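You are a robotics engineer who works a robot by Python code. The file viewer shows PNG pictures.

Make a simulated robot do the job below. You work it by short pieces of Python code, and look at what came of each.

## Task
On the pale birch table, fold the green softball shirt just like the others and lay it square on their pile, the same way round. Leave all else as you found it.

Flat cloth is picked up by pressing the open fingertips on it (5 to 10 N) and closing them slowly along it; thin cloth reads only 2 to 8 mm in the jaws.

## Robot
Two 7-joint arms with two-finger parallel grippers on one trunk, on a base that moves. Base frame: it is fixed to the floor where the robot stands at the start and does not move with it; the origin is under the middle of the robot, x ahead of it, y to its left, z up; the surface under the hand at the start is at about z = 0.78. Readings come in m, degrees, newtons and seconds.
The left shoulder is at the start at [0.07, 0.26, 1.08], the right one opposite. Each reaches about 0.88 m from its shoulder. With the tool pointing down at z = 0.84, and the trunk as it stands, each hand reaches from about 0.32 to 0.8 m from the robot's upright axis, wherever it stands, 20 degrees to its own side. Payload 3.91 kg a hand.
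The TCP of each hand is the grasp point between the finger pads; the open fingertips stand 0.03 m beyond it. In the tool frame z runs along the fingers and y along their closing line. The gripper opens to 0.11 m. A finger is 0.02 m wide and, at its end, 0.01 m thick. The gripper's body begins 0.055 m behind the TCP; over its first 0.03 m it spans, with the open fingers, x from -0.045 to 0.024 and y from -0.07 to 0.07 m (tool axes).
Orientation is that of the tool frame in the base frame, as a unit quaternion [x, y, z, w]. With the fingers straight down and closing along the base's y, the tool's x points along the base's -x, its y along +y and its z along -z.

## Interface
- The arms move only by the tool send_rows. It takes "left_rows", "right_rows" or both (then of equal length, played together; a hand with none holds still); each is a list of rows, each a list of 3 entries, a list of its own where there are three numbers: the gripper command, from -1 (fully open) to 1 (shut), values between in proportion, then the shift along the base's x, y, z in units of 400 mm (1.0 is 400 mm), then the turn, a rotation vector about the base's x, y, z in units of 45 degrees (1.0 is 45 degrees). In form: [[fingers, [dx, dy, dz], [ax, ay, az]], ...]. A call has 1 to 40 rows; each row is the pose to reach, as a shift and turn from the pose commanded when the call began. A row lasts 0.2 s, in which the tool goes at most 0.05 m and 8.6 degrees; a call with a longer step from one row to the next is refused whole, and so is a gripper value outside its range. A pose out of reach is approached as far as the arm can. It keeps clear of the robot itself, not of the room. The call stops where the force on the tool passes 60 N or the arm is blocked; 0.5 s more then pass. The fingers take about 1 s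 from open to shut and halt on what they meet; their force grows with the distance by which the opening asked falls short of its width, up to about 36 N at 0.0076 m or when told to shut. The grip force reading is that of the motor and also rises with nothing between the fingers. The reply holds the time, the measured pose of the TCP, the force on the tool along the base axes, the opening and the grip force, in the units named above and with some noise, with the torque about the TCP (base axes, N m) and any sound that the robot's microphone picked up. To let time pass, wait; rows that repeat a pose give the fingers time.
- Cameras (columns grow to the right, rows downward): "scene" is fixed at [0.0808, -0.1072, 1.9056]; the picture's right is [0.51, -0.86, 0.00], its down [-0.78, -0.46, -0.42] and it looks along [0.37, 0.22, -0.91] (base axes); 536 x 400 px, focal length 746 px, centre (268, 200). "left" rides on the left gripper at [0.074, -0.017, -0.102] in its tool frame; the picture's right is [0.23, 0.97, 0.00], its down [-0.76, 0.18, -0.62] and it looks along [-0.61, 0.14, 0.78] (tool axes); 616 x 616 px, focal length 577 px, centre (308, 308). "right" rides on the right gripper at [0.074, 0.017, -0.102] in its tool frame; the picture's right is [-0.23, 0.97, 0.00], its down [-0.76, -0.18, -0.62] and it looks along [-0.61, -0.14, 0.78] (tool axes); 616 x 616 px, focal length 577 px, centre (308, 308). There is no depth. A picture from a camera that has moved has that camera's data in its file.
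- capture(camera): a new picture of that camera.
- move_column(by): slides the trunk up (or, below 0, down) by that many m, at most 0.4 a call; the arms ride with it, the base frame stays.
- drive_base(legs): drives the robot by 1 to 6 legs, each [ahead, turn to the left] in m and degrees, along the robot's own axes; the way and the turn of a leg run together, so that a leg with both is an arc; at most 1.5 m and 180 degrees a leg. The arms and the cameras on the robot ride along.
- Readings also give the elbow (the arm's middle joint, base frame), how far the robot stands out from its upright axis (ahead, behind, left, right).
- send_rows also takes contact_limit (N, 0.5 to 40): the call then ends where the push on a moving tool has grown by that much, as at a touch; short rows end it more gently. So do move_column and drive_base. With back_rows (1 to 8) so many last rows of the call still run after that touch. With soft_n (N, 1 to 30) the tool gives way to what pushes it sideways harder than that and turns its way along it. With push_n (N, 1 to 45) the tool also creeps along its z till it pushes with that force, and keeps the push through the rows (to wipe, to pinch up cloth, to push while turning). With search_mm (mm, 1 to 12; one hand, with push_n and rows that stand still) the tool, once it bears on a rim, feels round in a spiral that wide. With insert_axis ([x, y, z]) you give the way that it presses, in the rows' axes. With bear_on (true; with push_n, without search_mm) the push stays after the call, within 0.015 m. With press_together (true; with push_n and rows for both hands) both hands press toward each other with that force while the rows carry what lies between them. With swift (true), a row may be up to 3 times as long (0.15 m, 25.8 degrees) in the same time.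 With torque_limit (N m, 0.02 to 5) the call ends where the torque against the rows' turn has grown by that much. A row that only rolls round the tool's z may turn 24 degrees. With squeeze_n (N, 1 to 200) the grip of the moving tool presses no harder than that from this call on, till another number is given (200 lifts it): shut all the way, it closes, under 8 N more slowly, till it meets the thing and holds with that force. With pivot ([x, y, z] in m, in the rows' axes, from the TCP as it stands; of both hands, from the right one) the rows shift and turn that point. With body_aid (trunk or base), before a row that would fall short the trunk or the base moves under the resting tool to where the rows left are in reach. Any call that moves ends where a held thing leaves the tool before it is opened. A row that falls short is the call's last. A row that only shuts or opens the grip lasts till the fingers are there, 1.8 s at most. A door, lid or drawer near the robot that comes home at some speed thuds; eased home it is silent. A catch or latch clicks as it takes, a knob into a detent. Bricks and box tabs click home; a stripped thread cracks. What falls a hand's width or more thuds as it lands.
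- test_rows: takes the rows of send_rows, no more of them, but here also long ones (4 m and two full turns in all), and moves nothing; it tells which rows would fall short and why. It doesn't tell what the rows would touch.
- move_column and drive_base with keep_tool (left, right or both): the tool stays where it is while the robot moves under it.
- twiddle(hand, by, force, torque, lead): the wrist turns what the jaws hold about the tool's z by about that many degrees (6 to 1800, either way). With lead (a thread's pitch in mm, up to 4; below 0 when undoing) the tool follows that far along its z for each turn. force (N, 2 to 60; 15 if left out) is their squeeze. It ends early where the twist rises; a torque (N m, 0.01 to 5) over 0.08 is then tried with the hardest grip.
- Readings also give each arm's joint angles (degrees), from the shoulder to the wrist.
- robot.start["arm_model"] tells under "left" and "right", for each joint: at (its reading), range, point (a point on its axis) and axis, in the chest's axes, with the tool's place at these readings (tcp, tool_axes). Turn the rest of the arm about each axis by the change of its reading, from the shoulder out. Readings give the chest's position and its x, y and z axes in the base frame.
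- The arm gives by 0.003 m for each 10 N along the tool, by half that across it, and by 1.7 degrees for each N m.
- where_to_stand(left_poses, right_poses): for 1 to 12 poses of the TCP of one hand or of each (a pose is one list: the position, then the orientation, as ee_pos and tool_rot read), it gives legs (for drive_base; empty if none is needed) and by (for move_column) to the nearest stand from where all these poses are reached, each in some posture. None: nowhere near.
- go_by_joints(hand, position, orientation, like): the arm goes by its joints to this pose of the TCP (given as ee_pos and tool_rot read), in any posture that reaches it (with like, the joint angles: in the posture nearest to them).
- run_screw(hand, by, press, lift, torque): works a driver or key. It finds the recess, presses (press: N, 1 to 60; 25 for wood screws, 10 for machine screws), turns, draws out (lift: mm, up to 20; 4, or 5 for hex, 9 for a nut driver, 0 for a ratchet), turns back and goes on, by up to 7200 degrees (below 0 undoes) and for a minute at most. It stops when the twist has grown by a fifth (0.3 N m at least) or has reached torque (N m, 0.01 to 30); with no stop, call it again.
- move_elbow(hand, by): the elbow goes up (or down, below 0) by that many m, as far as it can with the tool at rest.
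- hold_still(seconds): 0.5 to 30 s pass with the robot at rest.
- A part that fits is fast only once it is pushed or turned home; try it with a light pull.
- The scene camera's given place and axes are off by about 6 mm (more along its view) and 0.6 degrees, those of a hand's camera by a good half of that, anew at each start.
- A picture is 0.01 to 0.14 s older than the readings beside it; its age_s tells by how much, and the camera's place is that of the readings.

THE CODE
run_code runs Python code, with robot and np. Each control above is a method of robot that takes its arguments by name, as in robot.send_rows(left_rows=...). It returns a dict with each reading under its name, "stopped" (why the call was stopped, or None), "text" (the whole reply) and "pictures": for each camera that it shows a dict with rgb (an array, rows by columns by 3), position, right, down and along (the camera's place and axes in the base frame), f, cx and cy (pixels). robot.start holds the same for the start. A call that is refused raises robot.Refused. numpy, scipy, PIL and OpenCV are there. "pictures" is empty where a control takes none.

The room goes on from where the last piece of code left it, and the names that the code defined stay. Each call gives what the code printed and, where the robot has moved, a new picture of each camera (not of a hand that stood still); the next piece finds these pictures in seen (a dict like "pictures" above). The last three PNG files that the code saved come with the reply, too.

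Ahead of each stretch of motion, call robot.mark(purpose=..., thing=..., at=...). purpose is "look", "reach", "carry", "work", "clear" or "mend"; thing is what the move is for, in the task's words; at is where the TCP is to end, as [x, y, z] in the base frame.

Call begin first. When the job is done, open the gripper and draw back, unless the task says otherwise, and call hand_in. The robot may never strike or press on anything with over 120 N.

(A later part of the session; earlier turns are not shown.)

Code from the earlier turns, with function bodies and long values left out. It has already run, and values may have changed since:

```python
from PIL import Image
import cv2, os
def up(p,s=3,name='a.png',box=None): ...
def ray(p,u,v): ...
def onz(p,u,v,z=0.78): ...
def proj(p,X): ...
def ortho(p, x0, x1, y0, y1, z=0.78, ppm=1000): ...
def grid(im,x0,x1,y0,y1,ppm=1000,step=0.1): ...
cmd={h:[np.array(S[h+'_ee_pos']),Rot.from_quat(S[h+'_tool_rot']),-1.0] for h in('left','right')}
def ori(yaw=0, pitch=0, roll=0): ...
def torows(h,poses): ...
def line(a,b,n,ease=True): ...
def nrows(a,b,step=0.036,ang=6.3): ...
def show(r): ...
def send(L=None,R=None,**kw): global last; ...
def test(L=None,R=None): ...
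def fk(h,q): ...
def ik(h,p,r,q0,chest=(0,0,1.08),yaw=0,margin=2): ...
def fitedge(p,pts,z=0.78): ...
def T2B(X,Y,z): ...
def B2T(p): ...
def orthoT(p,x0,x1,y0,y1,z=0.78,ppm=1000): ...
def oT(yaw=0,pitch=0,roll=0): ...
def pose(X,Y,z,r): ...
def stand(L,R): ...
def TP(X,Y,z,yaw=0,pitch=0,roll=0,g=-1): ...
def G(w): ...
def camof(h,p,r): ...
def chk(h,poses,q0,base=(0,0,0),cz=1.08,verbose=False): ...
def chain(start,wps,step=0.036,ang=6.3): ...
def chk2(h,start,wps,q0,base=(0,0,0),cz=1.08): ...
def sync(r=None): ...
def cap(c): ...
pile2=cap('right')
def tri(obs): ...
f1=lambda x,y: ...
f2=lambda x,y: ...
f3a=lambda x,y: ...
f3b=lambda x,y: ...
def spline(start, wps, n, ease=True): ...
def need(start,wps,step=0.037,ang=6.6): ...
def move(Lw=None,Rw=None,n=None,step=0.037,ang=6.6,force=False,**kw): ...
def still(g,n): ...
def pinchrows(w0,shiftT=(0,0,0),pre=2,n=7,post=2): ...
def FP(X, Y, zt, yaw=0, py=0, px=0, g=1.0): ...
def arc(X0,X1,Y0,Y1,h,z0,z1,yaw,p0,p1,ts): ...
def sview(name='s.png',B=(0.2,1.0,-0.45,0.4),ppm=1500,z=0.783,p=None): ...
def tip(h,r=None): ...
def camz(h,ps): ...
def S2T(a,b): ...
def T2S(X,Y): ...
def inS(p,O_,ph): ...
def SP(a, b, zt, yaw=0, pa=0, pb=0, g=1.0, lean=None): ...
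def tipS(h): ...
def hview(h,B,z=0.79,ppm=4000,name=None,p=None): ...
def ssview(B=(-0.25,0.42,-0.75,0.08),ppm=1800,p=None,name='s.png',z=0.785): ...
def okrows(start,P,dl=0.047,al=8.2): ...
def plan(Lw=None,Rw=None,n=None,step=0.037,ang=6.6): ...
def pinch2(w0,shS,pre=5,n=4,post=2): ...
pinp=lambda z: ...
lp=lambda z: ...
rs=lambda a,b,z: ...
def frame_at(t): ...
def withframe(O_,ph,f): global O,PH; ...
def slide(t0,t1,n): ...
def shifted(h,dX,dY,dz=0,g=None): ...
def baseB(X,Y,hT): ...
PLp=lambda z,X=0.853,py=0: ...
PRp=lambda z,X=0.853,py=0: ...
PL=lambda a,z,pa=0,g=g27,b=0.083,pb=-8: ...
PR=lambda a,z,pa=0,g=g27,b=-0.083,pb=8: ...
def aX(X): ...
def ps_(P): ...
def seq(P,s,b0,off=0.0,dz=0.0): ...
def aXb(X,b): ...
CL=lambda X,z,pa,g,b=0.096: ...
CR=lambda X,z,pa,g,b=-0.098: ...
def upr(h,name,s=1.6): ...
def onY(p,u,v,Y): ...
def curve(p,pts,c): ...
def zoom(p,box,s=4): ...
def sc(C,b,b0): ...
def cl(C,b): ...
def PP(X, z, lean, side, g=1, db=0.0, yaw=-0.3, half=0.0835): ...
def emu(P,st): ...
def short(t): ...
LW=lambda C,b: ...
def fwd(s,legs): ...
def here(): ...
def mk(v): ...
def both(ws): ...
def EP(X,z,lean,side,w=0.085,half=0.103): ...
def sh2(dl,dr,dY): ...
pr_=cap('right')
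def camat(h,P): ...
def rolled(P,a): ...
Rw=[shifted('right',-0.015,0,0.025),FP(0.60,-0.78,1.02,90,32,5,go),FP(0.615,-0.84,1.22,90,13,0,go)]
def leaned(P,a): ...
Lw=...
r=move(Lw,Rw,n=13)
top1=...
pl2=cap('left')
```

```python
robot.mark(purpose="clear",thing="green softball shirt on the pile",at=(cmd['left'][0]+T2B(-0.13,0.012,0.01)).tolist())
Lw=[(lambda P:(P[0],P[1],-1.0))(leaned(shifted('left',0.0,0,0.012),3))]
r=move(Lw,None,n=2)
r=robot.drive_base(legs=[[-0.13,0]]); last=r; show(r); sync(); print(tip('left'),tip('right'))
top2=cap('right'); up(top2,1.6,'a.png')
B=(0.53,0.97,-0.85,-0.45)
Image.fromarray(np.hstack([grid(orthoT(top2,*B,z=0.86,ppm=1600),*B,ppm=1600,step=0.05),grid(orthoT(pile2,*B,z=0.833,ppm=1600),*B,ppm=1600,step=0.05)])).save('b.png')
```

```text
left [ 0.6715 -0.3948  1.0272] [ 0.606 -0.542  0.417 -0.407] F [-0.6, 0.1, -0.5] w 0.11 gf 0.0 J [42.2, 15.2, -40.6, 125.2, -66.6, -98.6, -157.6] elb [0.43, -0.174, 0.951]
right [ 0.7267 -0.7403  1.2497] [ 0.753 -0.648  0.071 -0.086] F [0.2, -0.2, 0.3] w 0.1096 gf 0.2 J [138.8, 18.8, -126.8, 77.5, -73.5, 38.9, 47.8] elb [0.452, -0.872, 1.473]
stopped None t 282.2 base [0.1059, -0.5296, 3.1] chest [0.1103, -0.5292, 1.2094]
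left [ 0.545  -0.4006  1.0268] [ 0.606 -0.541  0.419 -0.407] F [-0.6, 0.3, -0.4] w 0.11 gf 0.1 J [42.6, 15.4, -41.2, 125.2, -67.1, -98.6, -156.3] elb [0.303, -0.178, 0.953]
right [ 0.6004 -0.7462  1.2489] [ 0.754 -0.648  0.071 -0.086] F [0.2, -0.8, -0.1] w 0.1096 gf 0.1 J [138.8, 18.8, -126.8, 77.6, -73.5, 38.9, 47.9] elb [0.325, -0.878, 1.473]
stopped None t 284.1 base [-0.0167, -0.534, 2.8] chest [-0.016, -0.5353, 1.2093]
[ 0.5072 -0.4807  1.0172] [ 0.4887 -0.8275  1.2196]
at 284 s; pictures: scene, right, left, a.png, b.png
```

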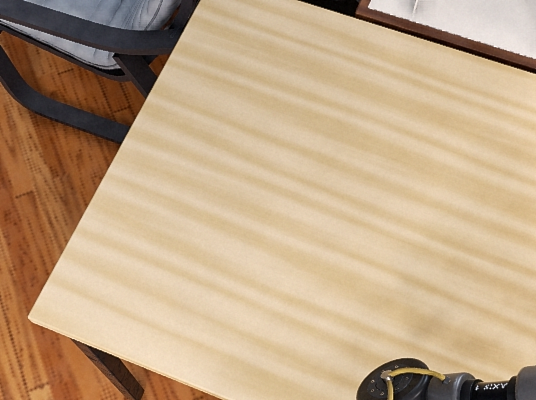

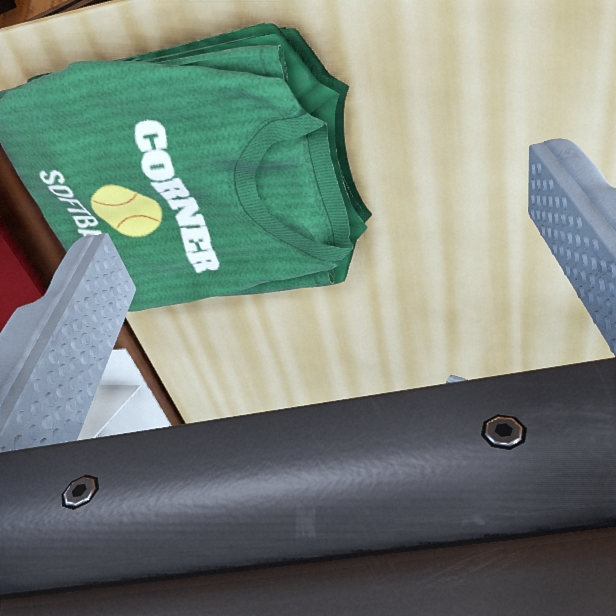

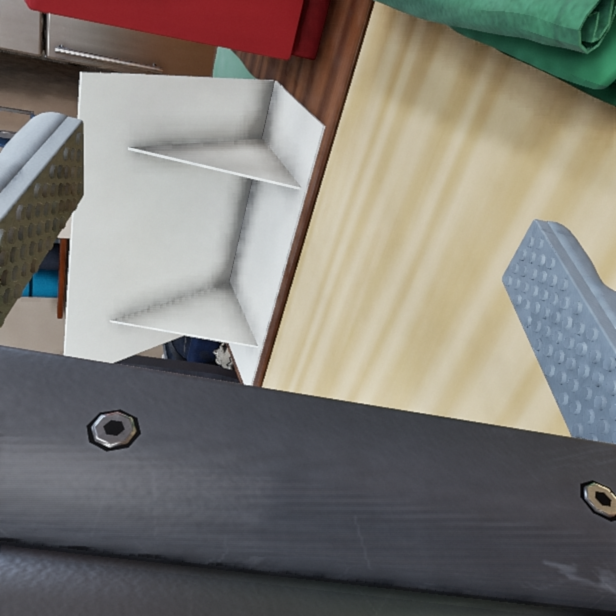

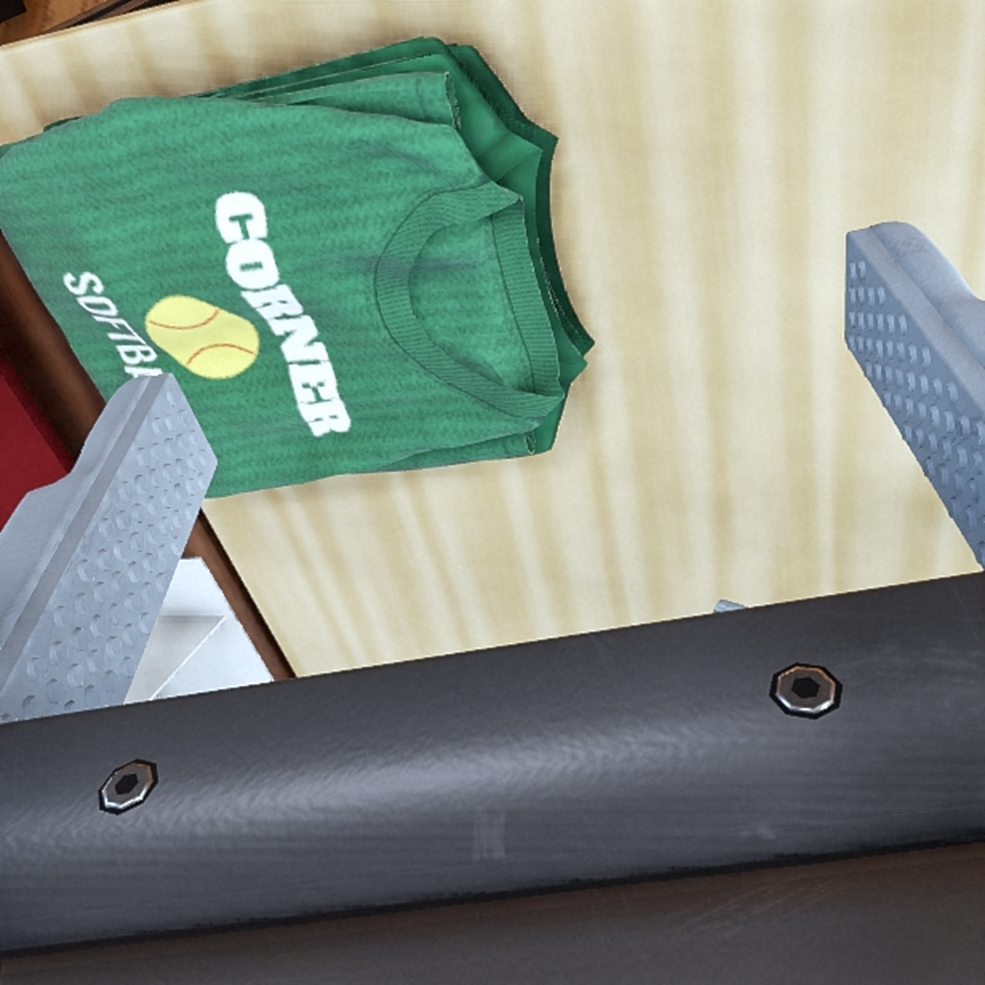

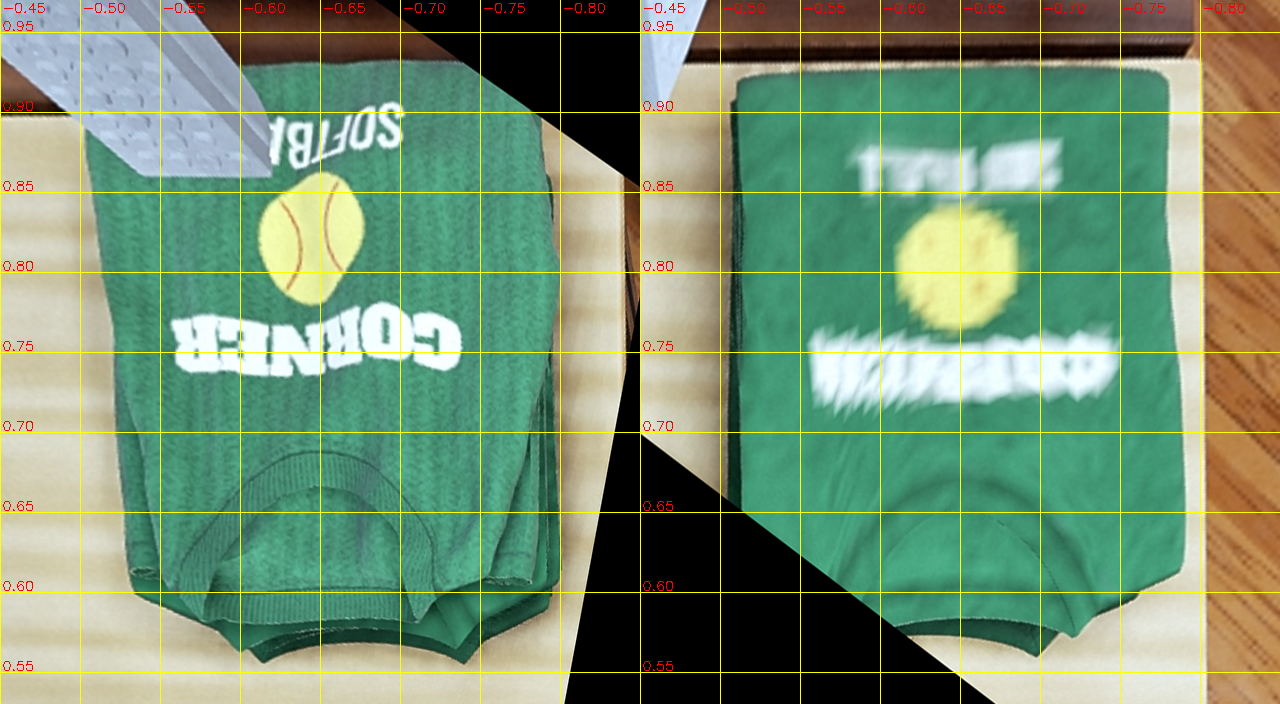

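```python
B=(0.55,0.95,-0.82,-0.48); zs=np.arange(0.825,0.905,0.002); cs=[]
def hp(a):
    g=cv2.cvtColor(a,cv2.COLOR_RGB2GRAY).astype(np.float32); g=cv2.GaussianBlur(g,(0,0),0.8); return g-cv2.GaussianBlur(g,(0,0),5)
for z in zs:
    a=hp(orthoT(top1,*B,z=z,ppm=1000)); b=hp(orthoT(top2,*B,z=z,ppm=1000))
    f=lambda x:cv2.GaussianBlur(x,(0,0),7)
    cs.append(f(a*b)/np.sqrt(f(a*a)*f(b*b)+1e-6))
cs=np.array(cs); H=zs[cs.argmax(0)]; C=cs.max(0)
for X in np.arange(0.91,0.59,-0.03):
    i=int((B[1]-X)*1000)
    print(round(X,2),' '.join(('%3d'%round((H[i,j]-0.834)*1000) if C[i,j]>0.6 else '  .') for j in [int((B[3]-Y)*1000) for Y in np.arange(-0.52,-0.79,-0.02)]))
```

```text
0.91   .   .   .   .   .  21  23  25  31  33  31   .   .   .
0.88   .   .   .   .   .  19  25  29  35  37  37  37  37  -9
0.85  43   .   .  -7  15  21  23  33  37  37  37  39  41  15
0.82  41  33  29  33  25  23  25  33  33  31  31  31  39  41
0.79  35  31  25  27  23  17  17  25  33  35  27  25  31  37
0.76  41  45  25  27  25  17  19  25  33  35  27  25  31  33
0.73  27  33  23  23  19  17  17  23  31  33  25  23  31  -3
0.7  25  31  27  23  21  21  21  19  23  31  23  25  29  13
0.67  29  31  29  21  19  21  15  13  25  29  25  25  31  19
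0.64  17  27  29  23  25  19  11  13  25  27  25  25  15  19
0.61  -3  -7   3  27   9   7   7   9  13  23  25  21   .   .
at 284 s; pictures: none, as the robot has not moved
```

Request:
hand_in()

```text
Handed in.
```

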